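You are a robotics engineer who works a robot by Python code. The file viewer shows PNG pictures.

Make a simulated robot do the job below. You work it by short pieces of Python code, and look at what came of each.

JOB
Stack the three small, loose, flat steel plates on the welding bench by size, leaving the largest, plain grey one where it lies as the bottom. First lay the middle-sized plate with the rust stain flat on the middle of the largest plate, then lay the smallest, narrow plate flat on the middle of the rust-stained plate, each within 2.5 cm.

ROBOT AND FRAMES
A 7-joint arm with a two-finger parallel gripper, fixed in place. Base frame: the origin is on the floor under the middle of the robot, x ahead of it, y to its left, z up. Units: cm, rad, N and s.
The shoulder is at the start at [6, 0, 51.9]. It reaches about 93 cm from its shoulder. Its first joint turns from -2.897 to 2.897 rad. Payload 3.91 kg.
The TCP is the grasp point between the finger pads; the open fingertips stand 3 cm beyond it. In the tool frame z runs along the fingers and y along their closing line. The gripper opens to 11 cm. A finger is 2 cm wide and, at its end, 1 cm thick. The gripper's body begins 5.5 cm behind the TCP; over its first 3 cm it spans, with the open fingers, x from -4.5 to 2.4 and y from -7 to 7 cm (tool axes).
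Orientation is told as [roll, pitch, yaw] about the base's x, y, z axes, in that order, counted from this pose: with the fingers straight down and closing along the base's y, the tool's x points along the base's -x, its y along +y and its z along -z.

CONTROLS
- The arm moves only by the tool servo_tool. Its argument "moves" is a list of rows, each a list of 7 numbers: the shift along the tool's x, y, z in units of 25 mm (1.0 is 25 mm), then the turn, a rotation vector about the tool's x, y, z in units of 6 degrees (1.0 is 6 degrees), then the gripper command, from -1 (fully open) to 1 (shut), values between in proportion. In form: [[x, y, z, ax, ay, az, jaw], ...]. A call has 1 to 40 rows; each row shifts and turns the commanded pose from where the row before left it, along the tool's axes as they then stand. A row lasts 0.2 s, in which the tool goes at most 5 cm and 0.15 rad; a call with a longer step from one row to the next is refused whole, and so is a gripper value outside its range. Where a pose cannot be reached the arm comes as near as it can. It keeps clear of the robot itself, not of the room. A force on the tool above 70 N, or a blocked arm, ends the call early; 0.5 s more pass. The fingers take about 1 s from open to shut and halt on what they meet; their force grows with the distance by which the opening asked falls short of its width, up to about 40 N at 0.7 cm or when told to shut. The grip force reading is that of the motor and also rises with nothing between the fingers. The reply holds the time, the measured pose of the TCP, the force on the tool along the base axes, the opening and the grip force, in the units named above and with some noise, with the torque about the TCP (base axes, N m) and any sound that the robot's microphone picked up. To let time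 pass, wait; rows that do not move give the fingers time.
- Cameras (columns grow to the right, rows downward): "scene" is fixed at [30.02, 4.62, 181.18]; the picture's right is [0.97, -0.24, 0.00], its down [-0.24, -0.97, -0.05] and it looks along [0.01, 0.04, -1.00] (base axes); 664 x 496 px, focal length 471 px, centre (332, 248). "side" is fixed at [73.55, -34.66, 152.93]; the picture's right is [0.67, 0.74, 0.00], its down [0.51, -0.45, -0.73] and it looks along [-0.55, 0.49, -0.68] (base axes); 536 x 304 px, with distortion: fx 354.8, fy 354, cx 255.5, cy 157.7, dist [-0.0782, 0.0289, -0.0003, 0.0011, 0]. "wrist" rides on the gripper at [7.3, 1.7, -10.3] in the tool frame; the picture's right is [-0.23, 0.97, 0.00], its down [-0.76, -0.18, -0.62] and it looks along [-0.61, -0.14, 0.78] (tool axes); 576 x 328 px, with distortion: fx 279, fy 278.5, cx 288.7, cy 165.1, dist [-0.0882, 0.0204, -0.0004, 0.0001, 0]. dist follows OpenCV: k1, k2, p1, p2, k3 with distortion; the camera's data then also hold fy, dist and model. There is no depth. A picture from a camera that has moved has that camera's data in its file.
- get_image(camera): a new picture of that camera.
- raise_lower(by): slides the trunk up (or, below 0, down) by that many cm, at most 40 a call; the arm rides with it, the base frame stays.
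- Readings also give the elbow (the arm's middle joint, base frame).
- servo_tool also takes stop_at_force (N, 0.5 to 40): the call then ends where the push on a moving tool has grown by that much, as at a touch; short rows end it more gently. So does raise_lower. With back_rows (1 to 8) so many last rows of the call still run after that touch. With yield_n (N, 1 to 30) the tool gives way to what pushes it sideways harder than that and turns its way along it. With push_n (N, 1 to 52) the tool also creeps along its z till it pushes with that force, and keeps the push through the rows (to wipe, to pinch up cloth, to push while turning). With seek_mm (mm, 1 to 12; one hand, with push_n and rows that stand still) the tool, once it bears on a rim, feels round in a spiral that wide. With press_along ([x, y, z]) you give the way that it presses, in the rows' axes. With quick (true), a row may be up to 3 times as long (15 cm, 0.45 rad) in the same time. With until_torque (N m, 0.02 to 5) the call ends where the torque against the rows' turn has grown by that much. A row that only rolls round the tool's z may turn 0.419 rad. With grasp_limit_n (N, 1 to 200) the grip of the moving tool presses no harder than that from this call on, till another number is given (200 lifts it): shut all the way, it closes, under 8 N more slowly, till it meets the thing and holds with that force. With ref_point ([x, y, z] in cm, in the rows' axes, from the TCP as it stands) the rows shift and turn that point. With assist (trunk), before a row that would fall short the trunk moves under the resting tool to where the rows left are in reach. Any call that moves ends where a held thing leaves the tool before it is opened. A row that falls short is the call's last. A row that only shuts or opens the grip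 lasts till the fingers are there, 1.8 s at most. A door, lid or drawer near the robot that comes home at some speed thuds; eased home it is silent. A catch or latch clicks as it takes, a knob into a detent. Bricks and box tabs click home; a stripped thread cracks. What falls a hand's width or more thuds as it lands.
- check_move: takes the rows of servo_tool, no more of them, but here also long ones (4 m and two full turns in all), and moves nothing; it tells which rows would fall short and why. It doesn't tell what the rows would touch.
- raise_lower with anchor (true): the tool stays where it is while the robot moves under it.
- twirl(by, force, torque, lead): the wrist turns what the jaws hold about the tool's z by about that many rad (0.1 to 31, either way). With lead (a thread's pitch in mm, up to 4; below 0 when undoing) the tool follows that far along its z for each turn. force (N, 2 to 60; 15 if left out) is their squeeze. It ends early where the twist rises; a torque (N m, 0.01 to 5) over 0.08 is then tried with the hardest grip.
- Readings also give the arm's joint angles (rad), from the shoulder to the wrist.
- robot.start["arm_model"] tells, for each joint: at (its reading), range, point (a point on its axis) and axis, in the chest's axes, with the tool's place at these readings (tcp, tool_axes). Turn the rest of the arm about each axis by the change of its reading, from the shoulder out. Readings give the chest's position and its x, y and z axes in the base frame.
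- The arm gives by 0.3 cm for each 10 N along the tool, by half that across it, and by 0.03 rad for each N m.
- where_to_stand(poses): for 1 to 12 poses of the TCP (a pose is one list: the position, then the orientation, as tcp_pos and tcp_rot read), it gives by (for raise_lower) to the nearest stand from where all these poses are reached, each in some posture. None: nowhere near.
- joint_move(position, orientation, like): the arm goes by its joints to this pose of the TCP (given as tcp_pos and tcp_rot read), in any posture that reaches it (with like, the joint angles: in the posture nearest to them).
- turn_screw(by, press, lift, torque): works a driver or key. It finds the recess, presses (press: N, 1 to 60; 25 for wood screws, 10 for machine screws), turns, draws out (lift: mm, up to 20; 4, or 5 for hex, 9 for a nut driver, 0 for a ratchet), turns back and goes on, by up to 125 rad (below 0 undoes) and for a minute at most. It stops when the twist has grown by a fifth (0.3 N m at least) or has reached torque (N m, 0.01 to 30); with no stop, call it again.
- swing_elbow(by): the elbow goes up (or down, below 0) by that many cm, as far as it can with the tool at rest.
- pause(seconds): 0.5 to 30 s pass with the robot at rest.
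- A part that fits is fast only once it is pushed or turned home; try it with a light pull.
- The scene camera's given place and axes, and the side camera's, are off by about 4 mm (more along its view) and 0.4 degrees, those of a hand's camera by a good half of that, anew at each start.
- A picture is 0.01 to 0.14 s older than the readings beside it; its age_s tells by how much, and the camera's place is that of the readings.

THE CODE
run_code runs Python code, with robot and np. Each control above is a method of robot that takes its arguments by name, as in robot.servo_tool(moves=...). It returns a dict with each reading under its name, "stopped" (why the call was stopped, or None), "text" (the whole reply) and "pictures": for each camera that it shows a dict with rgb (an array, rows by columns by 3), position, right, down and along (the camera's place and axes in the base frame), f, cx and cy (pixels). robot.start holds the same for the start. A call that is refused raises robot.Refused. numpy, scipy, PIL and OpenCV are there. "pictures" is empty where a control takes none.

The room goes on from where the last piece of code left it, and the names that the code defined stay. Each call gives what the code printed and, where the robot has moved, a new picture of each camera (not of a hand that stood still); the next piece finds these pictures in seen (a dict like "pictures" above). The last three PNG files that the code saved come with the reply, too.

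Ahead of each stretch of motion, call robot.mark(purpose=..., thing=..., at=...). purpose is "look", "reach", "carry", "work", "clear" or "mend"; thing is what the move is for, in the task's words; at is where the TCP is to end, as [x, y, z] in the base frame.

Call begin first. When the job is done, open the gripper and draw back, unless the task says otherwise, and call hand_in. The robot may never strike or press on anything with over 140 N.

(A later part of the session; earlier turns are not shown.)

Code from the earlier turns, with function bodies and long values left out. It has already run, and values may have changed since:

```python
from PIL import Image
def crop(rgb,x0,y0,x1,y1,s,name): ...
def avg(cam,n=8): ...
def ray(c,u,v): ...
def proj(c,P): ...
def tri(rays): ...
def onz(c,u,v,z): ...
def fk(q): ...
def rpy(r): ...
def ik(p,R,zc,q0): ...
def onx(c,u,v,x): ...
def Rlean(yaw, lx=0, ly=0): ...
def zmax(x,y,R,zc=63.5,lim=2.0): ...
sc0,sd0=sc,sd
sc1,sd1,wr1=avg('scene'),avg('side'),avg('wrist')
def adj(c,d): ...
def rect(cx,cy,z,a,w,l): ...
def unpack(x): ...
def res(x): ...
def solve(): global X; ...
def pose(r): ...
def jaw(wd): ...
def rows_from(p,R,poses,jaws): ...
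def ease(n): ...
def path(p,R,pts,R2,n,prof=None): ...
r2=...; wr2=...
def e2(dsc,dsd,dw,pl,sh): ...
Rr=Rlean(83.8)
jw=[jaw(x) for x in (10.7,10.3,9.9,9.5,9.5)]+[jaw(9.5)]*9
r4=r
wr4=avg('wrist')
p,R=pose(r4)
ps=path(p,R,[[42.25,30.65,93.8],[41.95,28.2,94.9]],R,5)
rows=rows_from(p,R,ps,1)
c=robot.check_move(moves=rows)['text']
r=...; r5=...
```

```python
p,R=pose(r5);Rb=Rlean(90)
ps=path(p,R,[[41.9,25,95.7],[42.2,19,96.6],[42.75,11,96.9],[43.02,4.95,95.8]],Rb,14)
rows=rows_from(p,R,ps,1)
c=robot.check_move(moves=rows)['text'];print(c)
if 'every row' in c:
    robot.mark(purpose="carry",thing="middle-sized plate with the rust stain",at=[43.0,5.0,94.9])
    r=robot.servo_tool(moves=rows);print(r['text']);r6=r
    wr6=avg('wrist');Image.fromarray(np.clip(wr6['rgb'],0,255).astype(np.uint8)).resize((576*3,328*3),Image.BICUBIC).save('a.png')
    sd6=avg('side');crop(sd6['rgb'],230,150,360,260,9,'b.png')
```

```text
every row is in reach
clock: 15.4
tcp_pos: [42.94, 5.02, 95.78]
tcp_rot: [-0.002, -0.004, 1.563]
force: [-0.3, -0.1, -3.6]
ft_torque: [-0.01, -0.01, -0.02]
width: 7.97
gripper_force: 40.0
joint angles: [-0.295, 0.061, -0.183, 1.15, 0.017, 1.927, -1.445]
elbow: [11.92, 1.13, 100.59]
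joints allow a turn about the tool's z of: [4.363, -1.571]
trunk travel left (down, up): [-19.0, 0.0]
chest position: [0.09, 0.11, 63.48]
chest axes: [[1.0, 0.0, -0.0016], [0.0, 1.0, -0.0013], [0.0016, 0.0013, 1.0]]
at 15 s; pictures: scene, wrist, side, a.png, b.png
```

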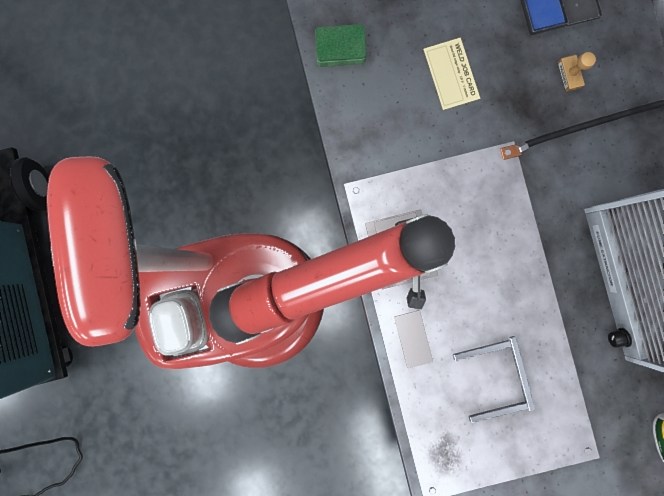

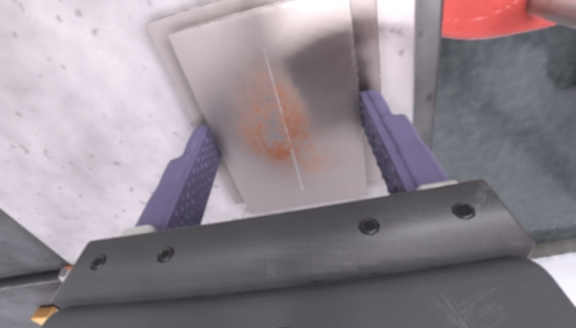

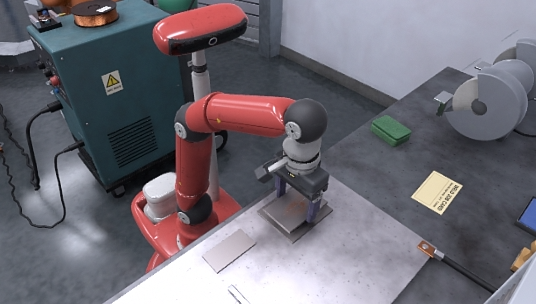

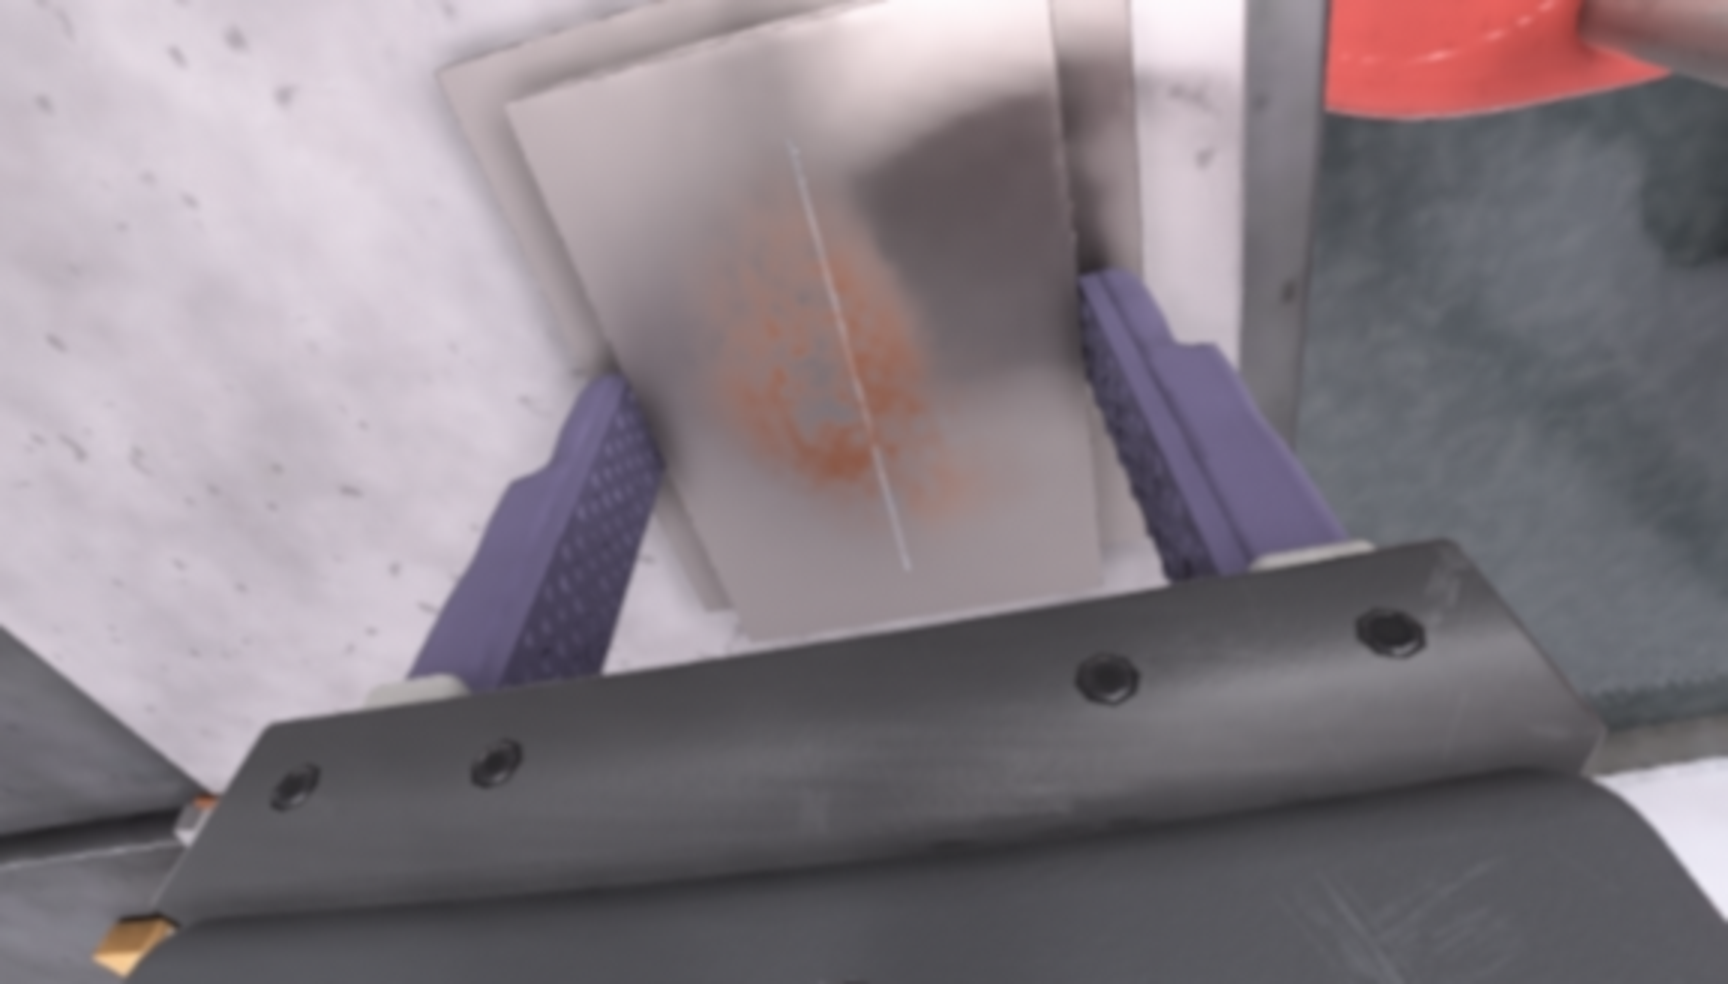

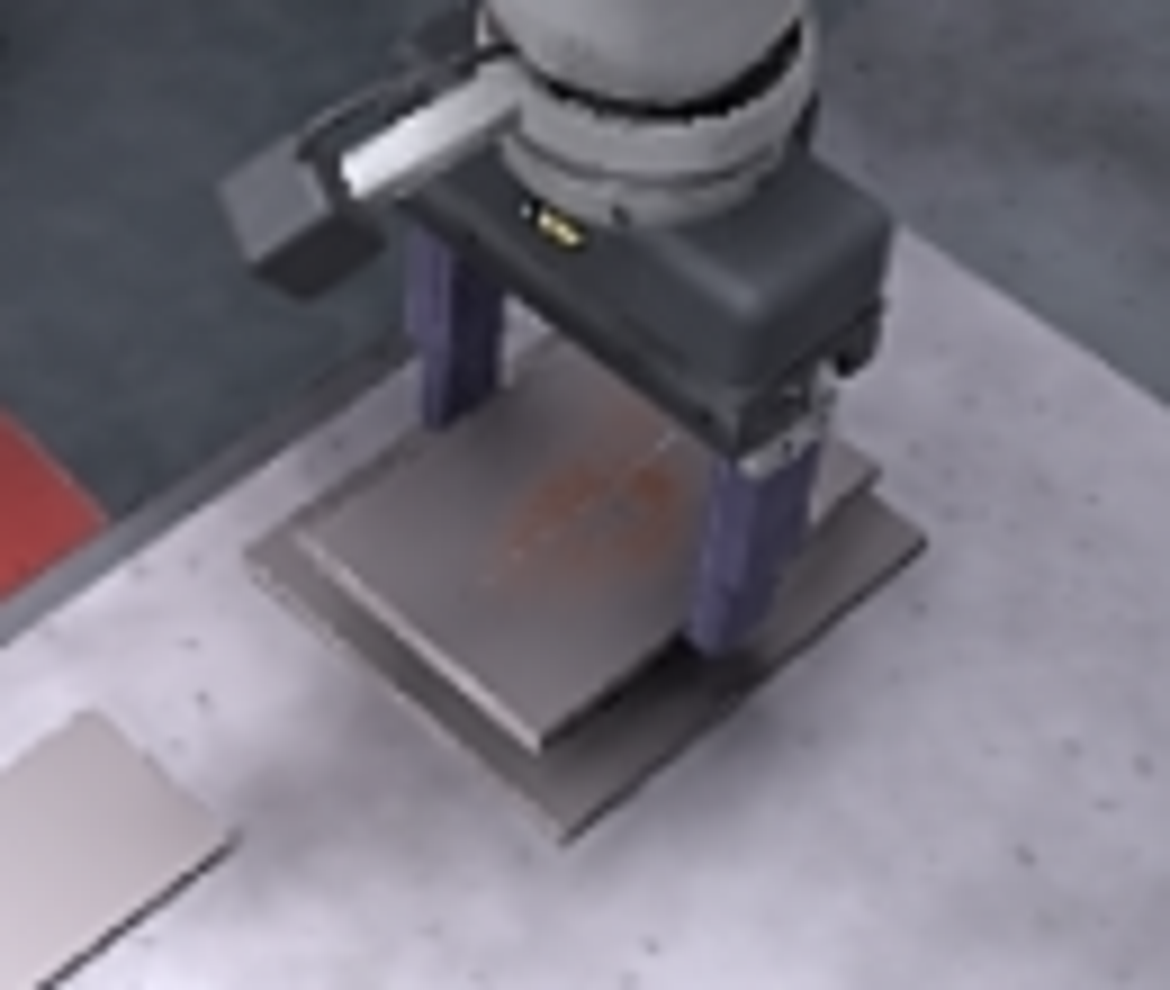

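```python
w=adj(wr6,X[12:18])
for z in (91.0,91.4,91.8):
    Q=np.array([onz(w,u/3-.5,v/3-.5,z) for u,v in ((437,73),(706,610),(1130,10),(1142,270),(1120,546))]);print(z,Q[:,:2].tolist(),'len',Q[1,1]-Q[0,1],'w',Q[0,0]-Q[2,0],'c',(Q[:2,0].mean()+Q[2:4,0].mean())/2,Q[:2,1].mean())
Q=np.array([onz(w,u/3-.5,v/3-.5,95.78-2.55) for u,v in ((505,104),(750,642),(1101,582))]);print(Q,(Q[0]+Q[2])/2)
```

```text
91.0 [[48.624320032551374, -1.3978285109431767], [48.63262568482616, 11.874783603161823], [37.28365427438796, 0.40895558543044475], [37.31028572709797, 5.00532540705732], [38.076312720492, 12.140197273375707]] len 13.272612114105 w 11.34066575816341 c 42.96272142971587 5.238477546109324
91.4 [[48.421058425129345, -1.428048091336577], [48.429142473059635, 11.490435483553359], [37.38297465792134, 0.33052892965315417], [37.40889555287796, 4.8042623239790965], [38.154484066051374, 11.748767612130035]] len 12.918483574889937 w 11.038083767208008 c 42.910517777247065 5.0311936961083905
91.8 [[48.21779681770732, -1.458267671729976], [48.22565926129312, 11.10608736394491], [37.482295041454705, 0.2521022738758658], [37.50750537865794, 4.603199240900881], [38.23265541161075, 11.357337950884377]] len 12.564355035674886 w 10.735501776252612 c 42.858314124778275 4.823909846107467
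[[46.73 -0.92 93.23]
 [46.89 10.96 93.23]
 [38.96 10.92 93.23]] [42.85  5.   93.23]
at 15 s; pictures: none, as the robot has not moved
```

```python
p,R=pose(r6);Rb=rpy([0.001,0.001,np.pi/2])
ps=path(p,R,[[42.99,5.05,95.05]],Rb,2,prof=[.55,1])
ps+=[(np.array([42.99,5.05,95.05-.13*i]),Rb) for i in range(1,12)]
r=robot.servo_tool(moves=rows_from(p,R,ps,1),stop_at_force=5);print(r['text']);r7=r
```

```text
clock: 17.2
tcp_pos: [43.09, 5.09, 94.81]
tcp_rot: [0.0, 0.001, 1.572]
force: [-0.9, 0.0, -4.0]
ft_torque: [0.01, 0.0, 0.0]
width: 7.97
gripper_force: 40.0
joint angles: [-0.298, 0.052, -0.178, 1.192, 0.009, 1.897, -1.45]
elbow: [11.75, 0.96, 100.65]
joints allow a turn about the tool's z of: [4.363, -1.571]
trunk travel left (down, up): [-19.1, -0.1]
chest position: [0.09, 0.12, 63.47]
chest axes: [[1.0, 0.0, -0.0015], [0.0, 1.0, -0.0013], [0.0015, 0.0013, 1.0]]
stopped in row 6: the force on the tool changed by as much as was asked; the commanded pose now lies on the row's line, as far along as the tool got
at 17 s; pictures: scene, wrist, side
```

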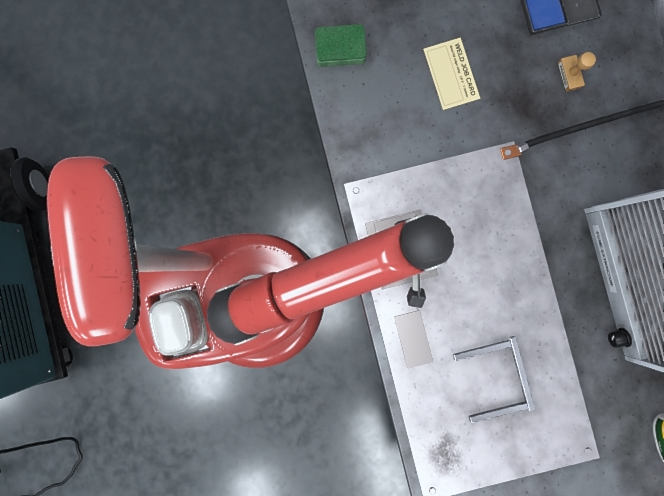

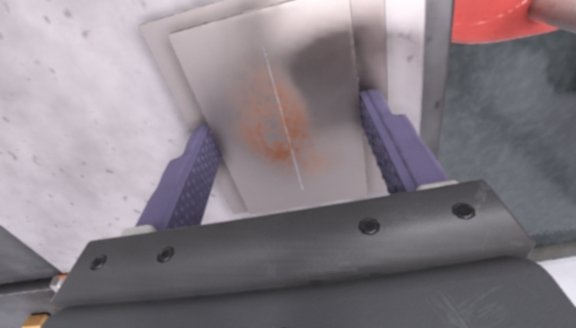

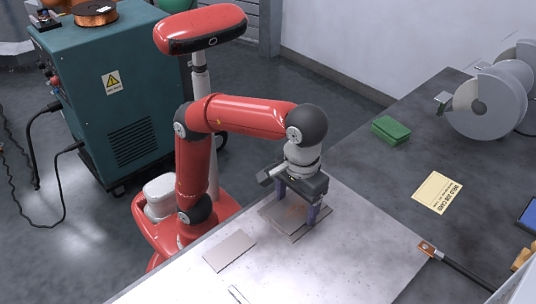

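```python
r=robot.servo_tool(moves=[[0,0,.05,0,0,0,1],[0,0,0,0,0,0,1],[0,0,0,0,0,0,1]]);print(r['text']);r8=r
sd8=avg('side');crop(sd8['rgb'],230,150,360,260,9,'b.png')
```

```text
clock: 17.9
tcp_pos: [42.94, 5.05, 94.9]
tcp_rot: [0.001, 0.002, 1.573]
force: [0.5, 0.9, -2.9]
mean force: [0.46, -0.01, -2.69]
ft_torque: [-0.07, -0.03, 0.05]
width: 7.97
gripper_force: 40.3
joint angles: [-0.298, 0.051, -0.176, 1.196, 0.009, 1.895, -1.449]
elbow: [11.75, 0.96, 100.65]
joints allow a turn about the tool's z of: [4.363, -1.571]
trunk travel left (down, up): [-19.1, -0.1]
chest position: [0.08, 0.11, 63.48]
chest axes: [[1.0, 0.0, -0.0014], [0.0, 1.0, -0.0013], [0.0014, 0.0013, 1.0]]
at 18 s; pictures: scene, wrist, side, b.png
```

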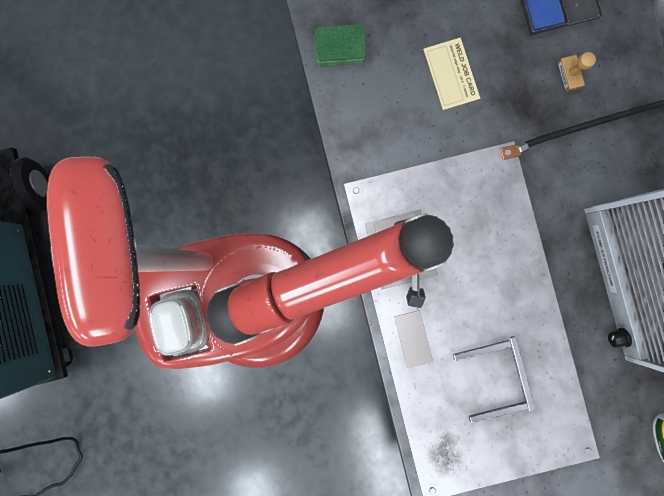

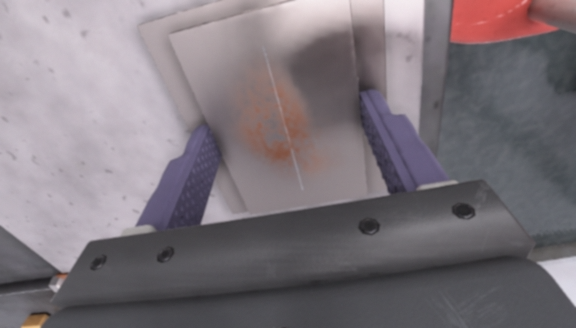

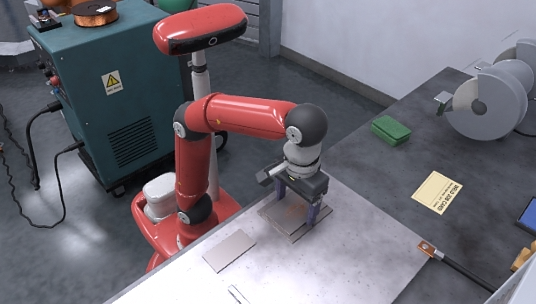

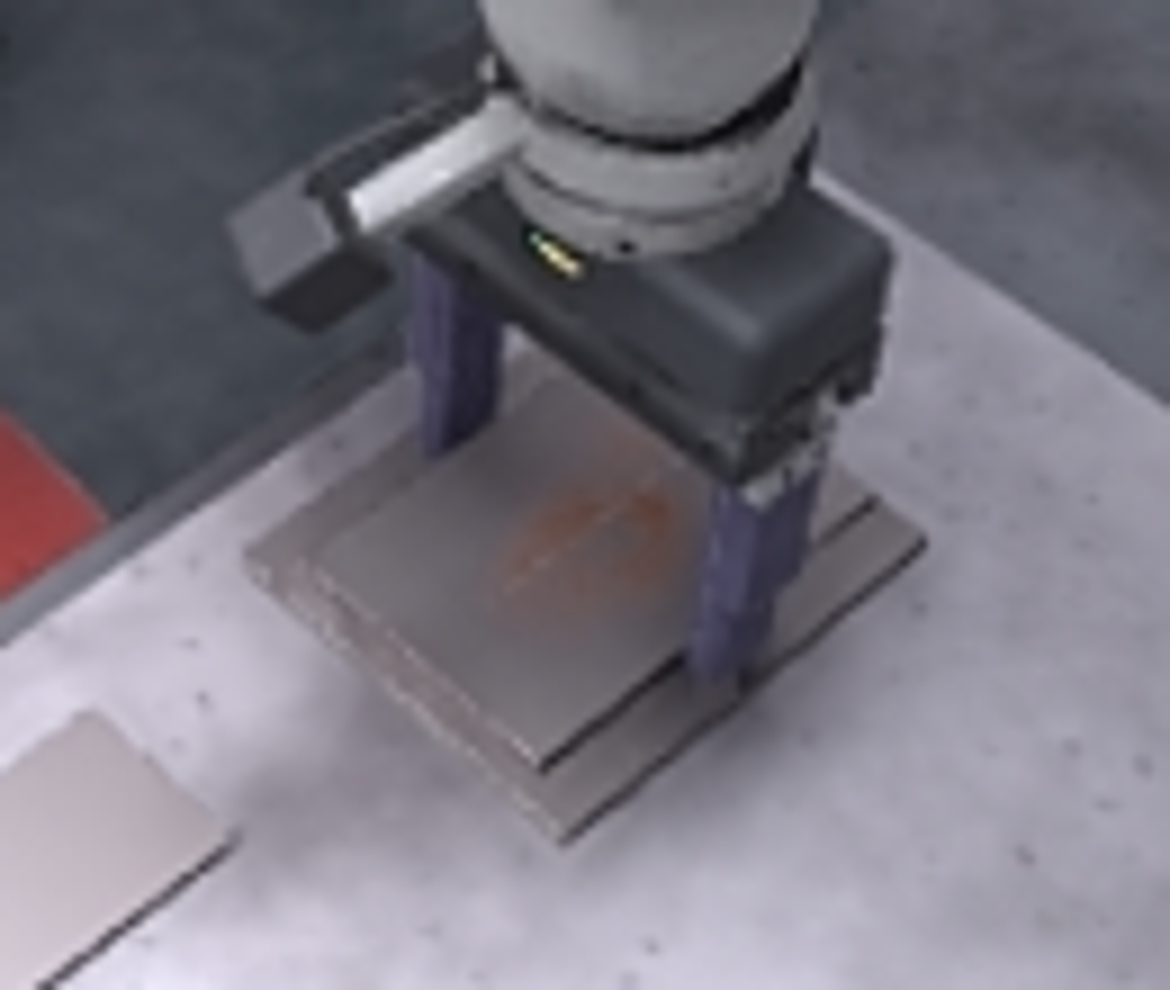

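```python
print('fixture end',tri([ray(adj(sc1,X[:6]),454,357),ray(adj(sd1,X[6:12]),231,286)]))
p,R=np.array([43.0,5.06,94.85]),rpy(r8['tcp_rot']);Rs=Rlean(90)
robot.mark(purpose="clear",thing="middle-sized plate with the rust stain",at=[43.0,5.0,96.0])
r=robot.servo_tool(moves=[[0,0,0,0,0,0,jaw(9.3)]]);print(r['text'])
if r['width']>8.8:
    ps=path(p,R,[[43.0,4.7,96.0],[42.75,1.5,96.9],[41.6,-7.5,96.9],[41.0,-11.9,95.3]],Rs,12)
    jw=[jaw(x) for x in [9.3]*6+[8.8,8.3,7.8,7.3,7.3,7.3]]
    rows=rows_from(p,R,ps,jw)
    robot.mark(purpose="reach",thing="smallest, narrow plate",at=[41.0,-11.9,94.25])
    r=robot.servo_tool(moves=rows);print(r['text']);r9=r
    wr9=avg('wrist');Image.fromarray(np.clip(wr9['rgb'],0,255).astype(np.uint8)).resize((576*3,328*3),Image.BICUBIC).save('a.png')
```

```text
fixture end (array([ 47.61, -16.82,  92.24]), [np.float64(0.11330758964782421), np.float64(0.11330758964782699)])
clock: 19.1
tcp_pos: [42.99, 5.05, 94.87]
tcp_rot: [0.001, 0.002, 1.573]
force: [1.0, 0.0, 6.1]
mean force: [-0.04, -0.08, 1.11]
ft_torque: [0.04, -0.05, -0.03]
width: 9.32
gripper_force: 0.1
joint angles: [-0.298, 0.052, -0.176, 1.196, 0.009, 1.894, -1.45]
elbow: [11.75, 0.96, 100.65]
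joints allow a turn about the tool's z of: [4.363, -1.571]
trunk travel left (down, up): [-19.1, -0.1]
chest position: [0.06, 0.11, 63.49]
chest axes: [[1.0, 0.0, -0.0011], [0.0, 1.0, -0.0012], [0.0011, 0.0012, 1.0]]
clock: 22.5
tcp_pos: [41.07, -12.01, 95.25]
tcp_rot: [-0.001, 0.0, 1.573]
force: [0.2, -0.2, -0.4]
ft_torque: [0.0, 0.02, 0.03]
width: 7.26
gripper_force: 0.1
joint angles: [-0.016, 0.051, -0.374, 1.187, 0.021, 1.904, -1.925]
elbow: [11.57, -1.09, 100.78]
joints allow a turn about the tool's z of: [4.887, -1.047]
trunk travel left (down, up): [-19.1, -0.1]
chest position: [0.06, 0.07, 63.48]
chest axes: [[1.0, 0.0, -0.0011], [0.0, 1.0, -0.0006], [0.0011, 0.0006, 1.0]]
at 22 s; pictures: scene, wrist, side, a.png
```

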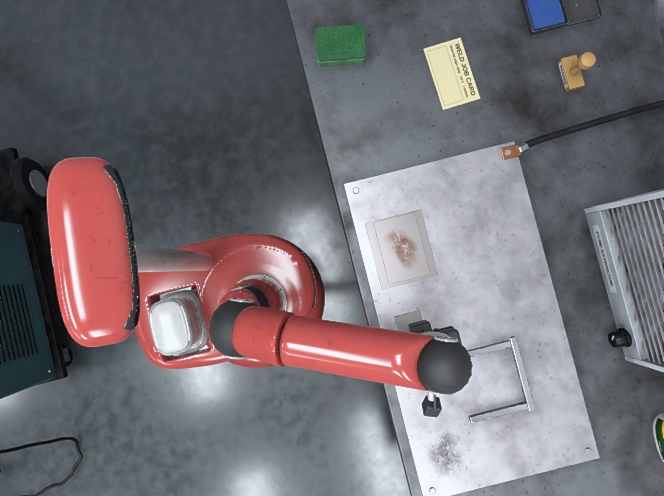

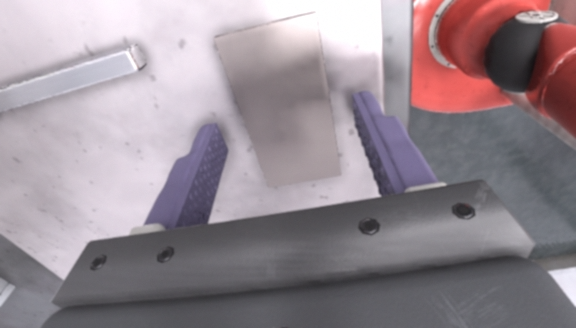

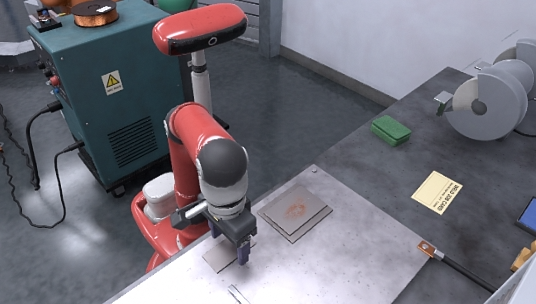

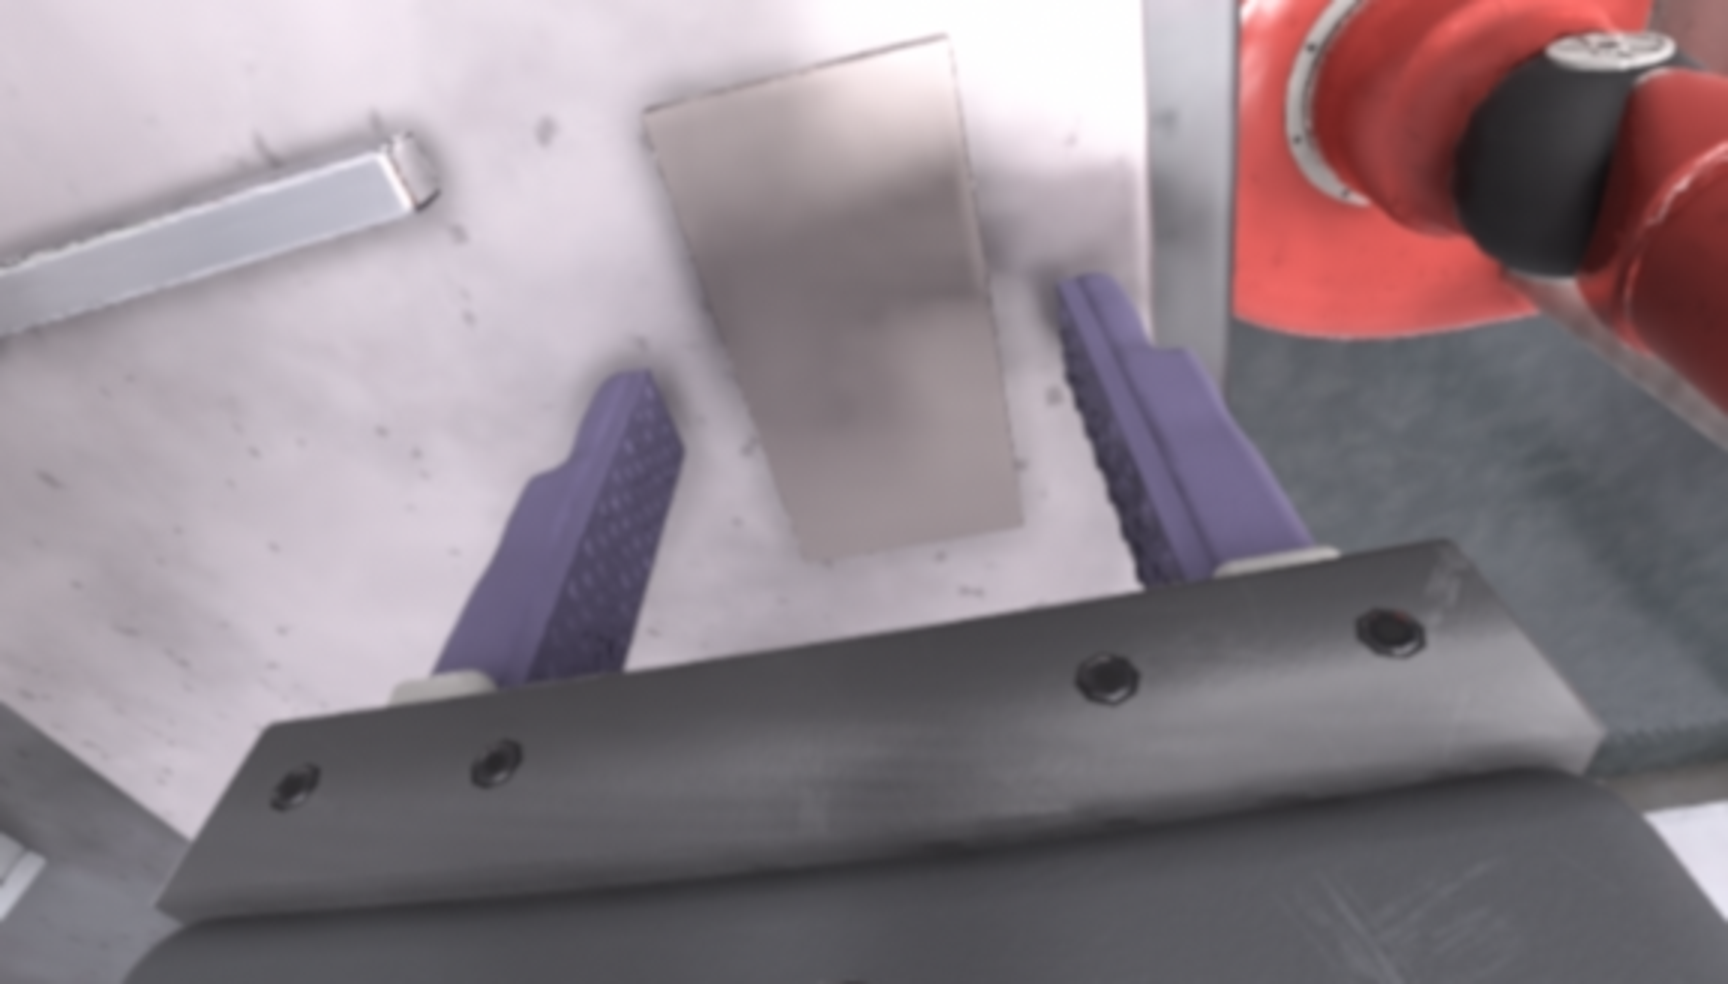

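```python
w=adj(wr9,X[12:18])
for z in (91.4,91.6,91.8):
    Q=np.array([onz(w,u/3-.5,v/3-.5,z) for u,v in ((642,112),(948,35),(1024,523),(806,562))]);print(z,Q[:,:2].round(2).tolist(),Q.mean(0),[round(np.linalg.norm(Q[i]-Q[i-1]),2) for i in range(4)])
sc9=avg('scene');crop(sc9['rgb'],350,195,450,305,9,'a.png')
```

```text
91.4 [[43.3, -16.87], [38.4, -16.88], [38.37, -7.0], [43.32, -6.94]] [ 40.85 -11.92  91.4 ] [np.float64(9.93), np.float64(4.9), np.float64(9.88), np.float64(4.95)]
91.6 [[43.24, -16.91], [38.41, -16.91], [38.38, -7.17], [43.26, -7.12]] [ 40.82 -12.03  91.6 ] [np.float64(9.79), np.float64(4.83), np.float64(9.74), np.float64(4.88)]
91.8 [[43.18, -16.94], [38.42, -16.95], [38.39, -7.35], [43.2, -7.3]] [ 40.8  -12.13  91.8 ] [np.float64(9.65), np.float64(4.76), np.float64(9.6), np.float64(4.81)]
at 22 s; pictures: a.png
```

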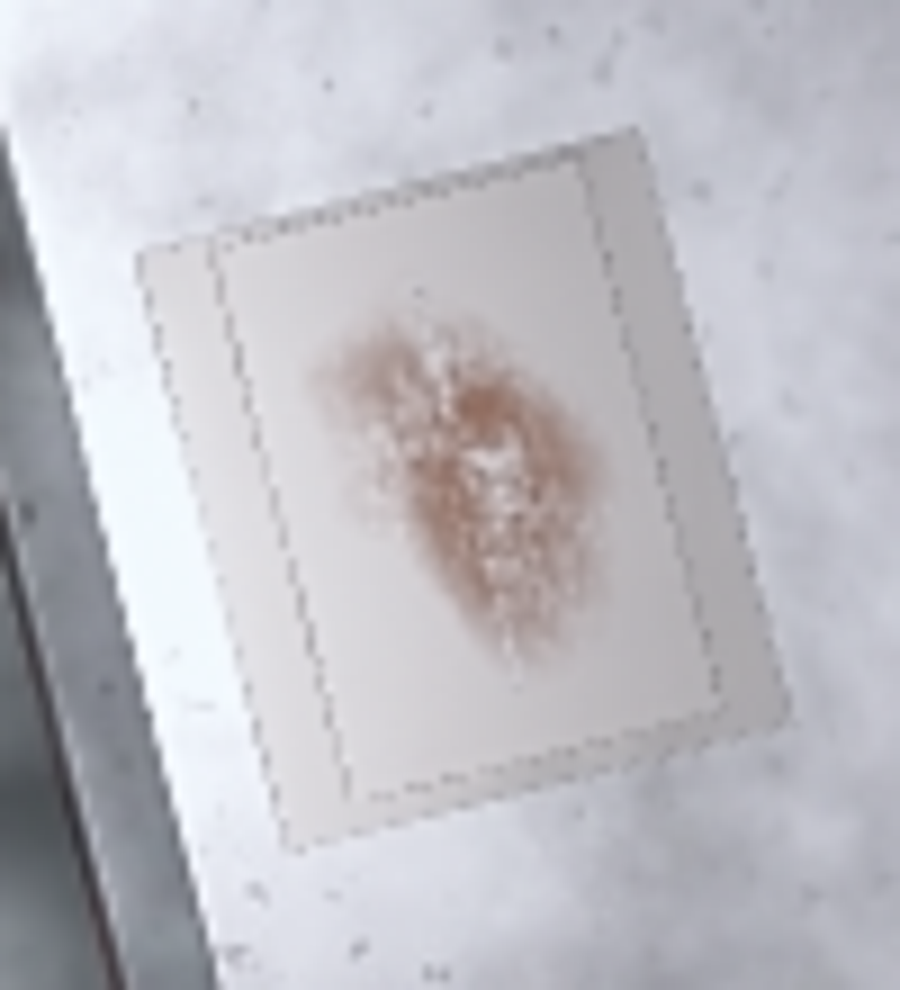

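```python
p,R=pose(r9)
ps=path(p,R,[[40.93,-12.0,94.6]],Rs,2,prof=[.55,1])
ps+=[(np.array([40.93,-12.0,94.6-.1*i]),Rs) for i in range(1,12)]
robot.mark(purpose="reach",thing="smallest, narrow plate",at=[40.9,-12.0,94.25])
r=robot.servo_tool(moves=rows_from(p,R,ps,jaw(6.5)),stop_at_force=3);print(r['text']);r10=r
if r['stopped'] and r['tcp_pos'][2]<94.42:
    r=robot.servo_tool(moves=[[0,0,-.02,0,0,0,jaw(5.8)],[0,0,0,0,0,0,1]]);print(r['text']);r11=r
    wr11=avg('wrist');Image.fromarray(np.clip(wr11['rgb'],0,255).astype(np.uint8)).resize((576*3,328*3),Image.BICUBIC).save('a.png')
```

```text
clock: 24.5
tcp_pos: [40.95, -11.94, 94.27]
tcp_rot: [0.001, 0.0, 1.573]
force: [-0.1, -0.2, -1.1]
ft_torque: [-0.01, 0.01, 0.0]
width: 6.45
gripper_force: 0.0
joint angles: [-0.021, 0.033, -0.368, 1.237, 0.014, 1.873, -1.918]
elbow: [10.45, -1.3, 100.86]
joints allow a turn about the tool's z of: [4.887, -1.047]
trunk travel left (down, up): [-19.0, 0.0]
chest position: [0.06, 0.07, 63.48]
chest axes: [[1.0, 0.0, -0.0011], [0.0, 1.0, -0.0006], [0.0011, 0.0006, 1.0]]
stopped in row 8: the force on the tool changed by as much as was asked; the commanded pose now lies on the row's line, as far along as the tool got
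clock: 25.6
tcp_pos: [40.79, -11.93, 94.23]
tcp_rot: [0.003, 0.0, 1.573]
force: [0.7, 0.5, 1.0]
ft_torque: [0.05, -0.03, -0.03]
width: 4.95
gripper_force: 40.4
joint angles: [-0.021, 0.033, -0.368, 1.234, 0.012, 1.876, -1.918]
elbow: [10.45, -1.3, 100.86]
joints allow a turn about the tool's z of: [4.887, -1.047]
trunk travel left (down, up): [-19.0, 0.0]
chest position: [0.07, 0.07, 63.48]
chest axes: [[1.0, 0.0, -0.0012], [0.0, 1.0, -0.0006], [0.0012, 0.0006, 1.0]]
at 26 s; pictures: scene, wrist, side, a.png
```

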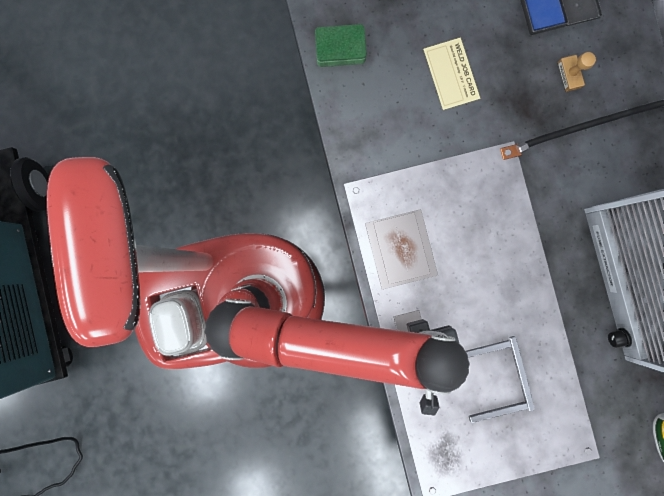

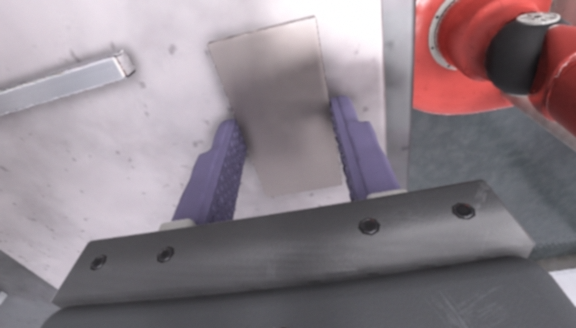

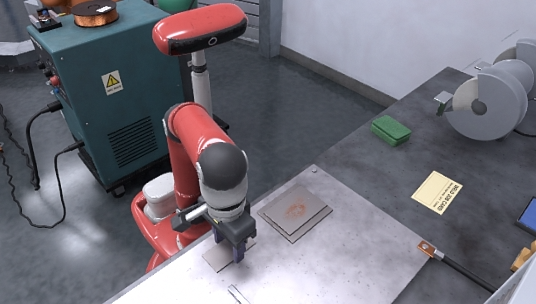

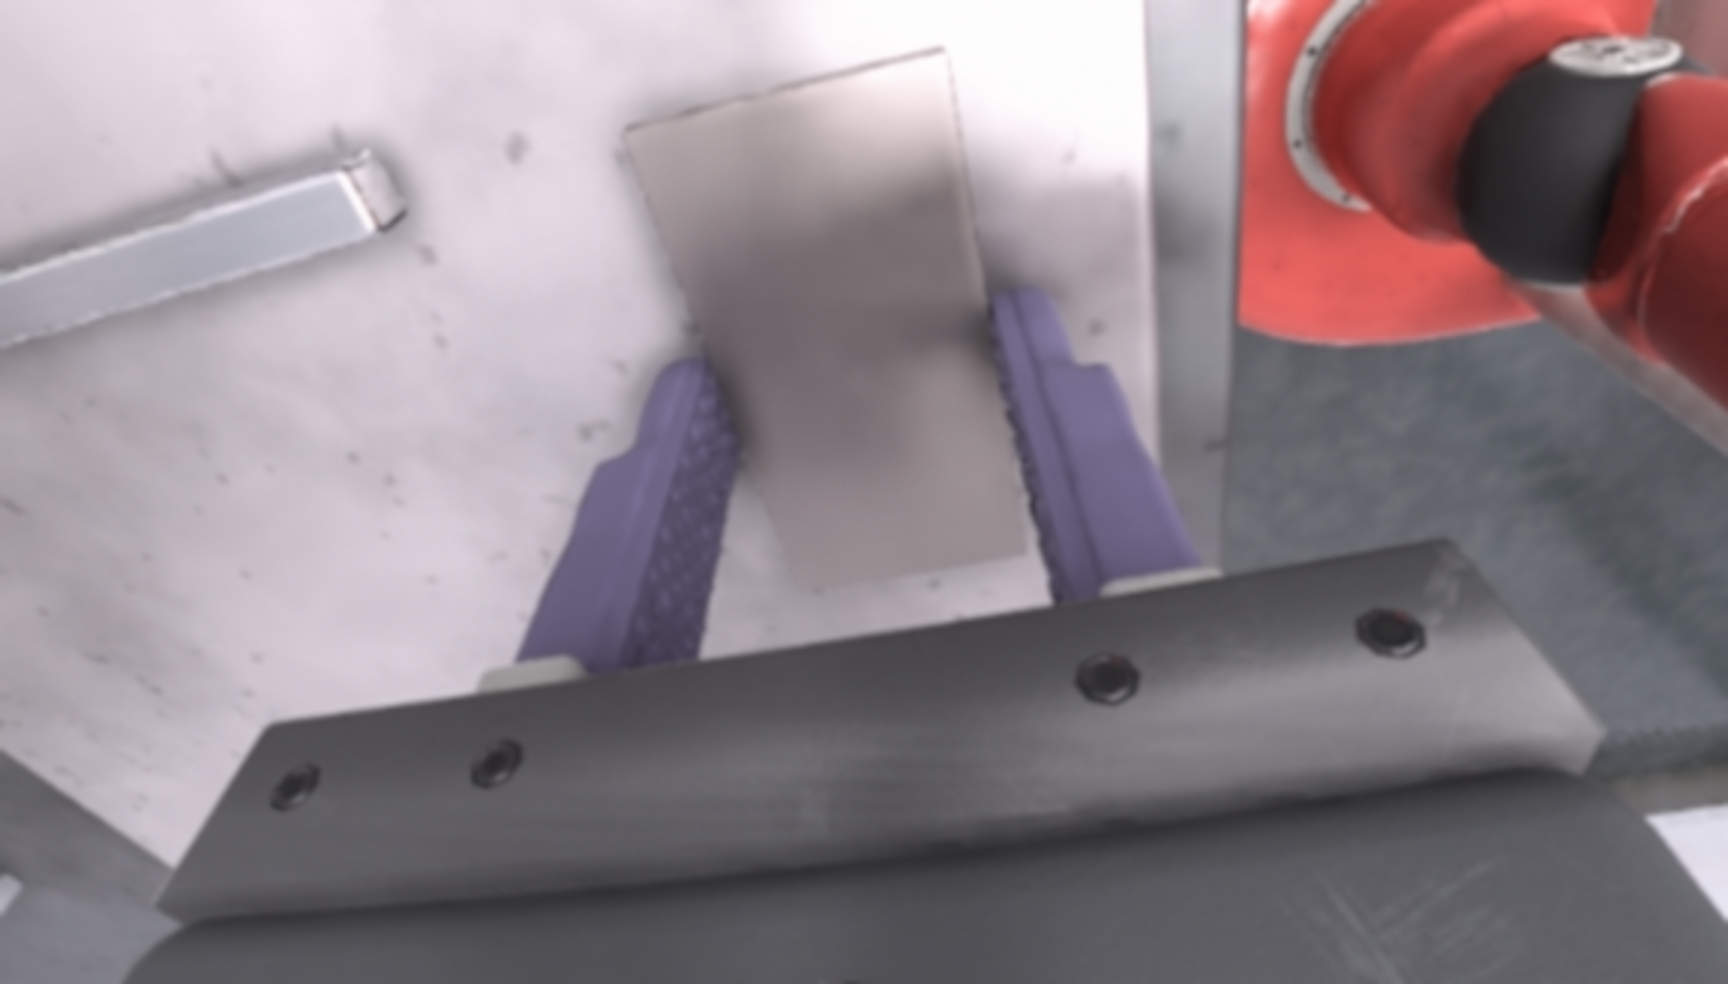

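```python
p,R=np.array([40.88,-11.94,94.26]),rpy([0.002,0,1.573])
ps=path(p,R,[[40.92,-11.7,95.7],[41.25,-9,97.0],[42.5,1,97.2],[42.95,5.05,96.1]],Rs,13)
rows=rows_from(p,R,ps,1)
c=robot.check_move(moves=rows)['text'];print(c)
if 'every row' in c:
    robot.mark(purpose="carry",thing="smallest, narrow plate",at=[42.95,5.05,95.35])
    r=robot.servo_tool(moves=rows);print(r['text']);r12=r
    wr12=avg('wrist');Image.fromarray(np.clip(wr12['rgb'],0,255).astype(np.uint8)).resize((576*3,328*3),Image.BICUBIC).save('a.png')
```

```text
every row is in reach
clock: 27.6
tcp_pos: [42.4, -0.72, 97.38]
tcp_rot: [0.003, -0.002, 1.573]
force: [0.2, -0.1, 0.4]
ft_torque: [0.03, -0.01, -0.01]
width: 0.22
gripper_force: 0.1
joint angles: [-0.18, 0.059, -0.225, 1.107, 0.017, 1.976, -1.611]
elbow: [12.08, 0.07, 100.62]
joints allow a turn about the tool's z of: [4.538, -1.396]
trunk travel left (down, up): [-19.0, 0.0]
chest position: [0.07, 0.11, 63.48]
chest axes: [[1.0, 0.0, -0.0013], [0.0, 1.0, -0.0012], [0.0013, 0.0012, 1.0]]
stopped in row 9: the held thing left the tool; the commanded pose is now the measured one
at 28 s; pictures: scene, wrist, side, a.png
```

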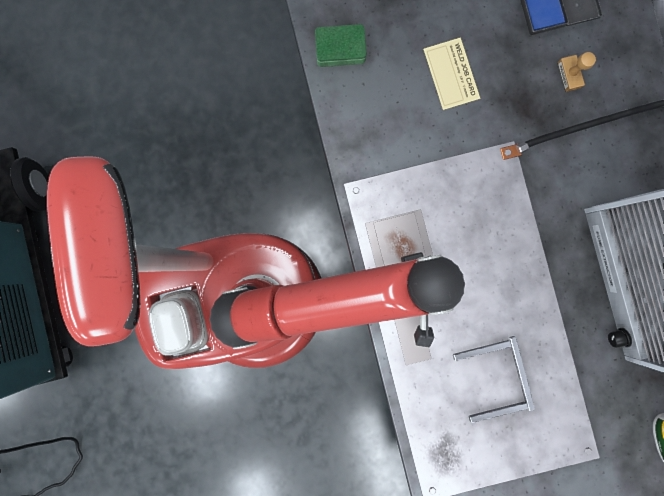

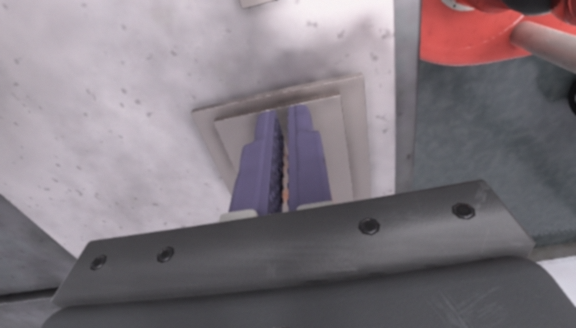

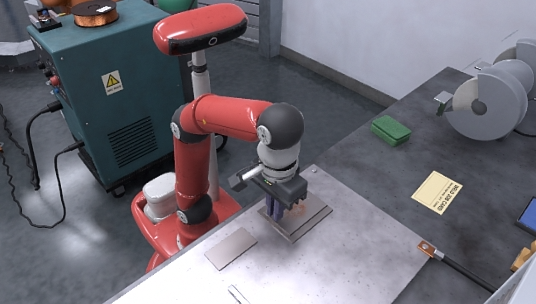

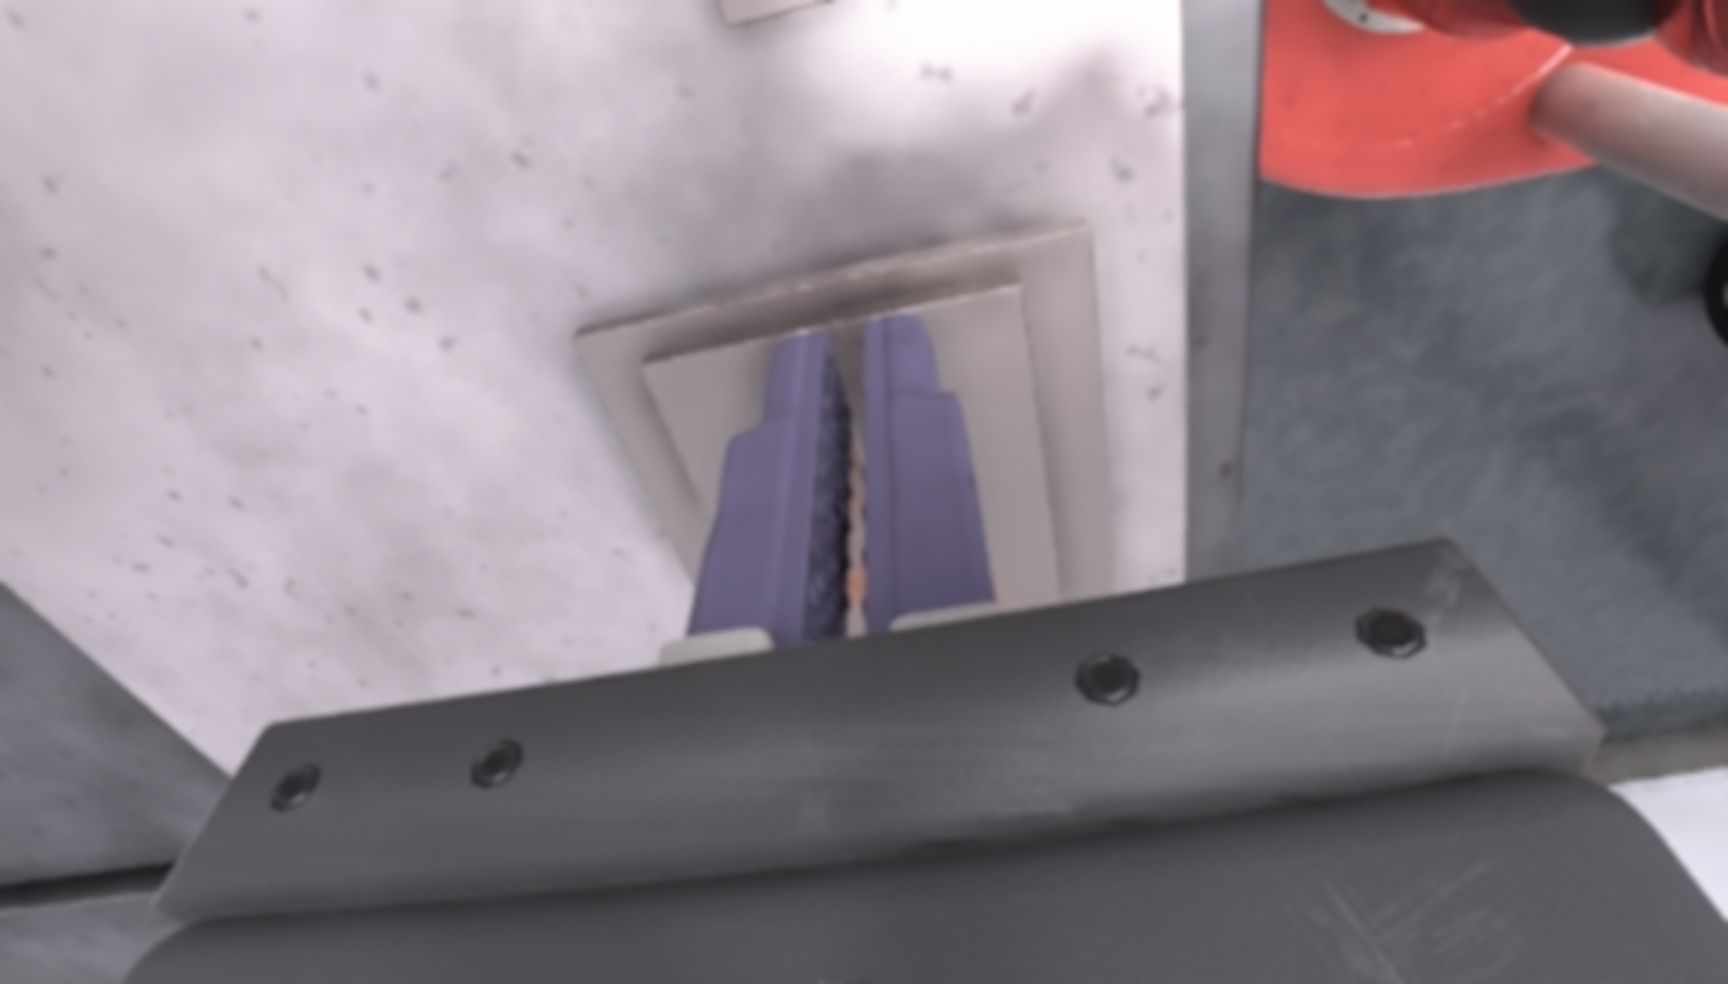

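```python
sc12=avg('scene',12);sd12=avg('side',16);wr12=avg('wrist',16)
def cr(rgb,x0,y0,x1,y1,s,g=1): return np.array(Image.fromarray(np.clip(rgb[y0:y1,x0:x1]*g,0,255).astype(np.uint8)).resize(((x1-x0)*s,(y1-y0)*s),Image.BICUBIC))
Image.fromarray(np.vstack([cr(sd0['rgb'],195,215,305,280,12),cr(sd12['rgb'],195,215,305,280,12)])).save('a.png')
Image.fromarray(np.hstack([cr(sc0['rgb'],380,300,450,380,10),cr(sc12['rgb'],380,300,450,380,10)])).save('b.png')
Image.fromarray(np.vstack([np.hstack([cr(wr12['rgb'],245,95,325,175,10,1.5),cr(wr11['rgb'],200,105,280,185,10,1.5)]),np.hstack([cr(wr2['rgb'],370,70,450,150,10,1.5),cr(wr9['rgb'],175,110,255,190,10,1.5)])])).save('c.png')
```

```text
at 28 s; pictures: a.png, b.png, c.png
```

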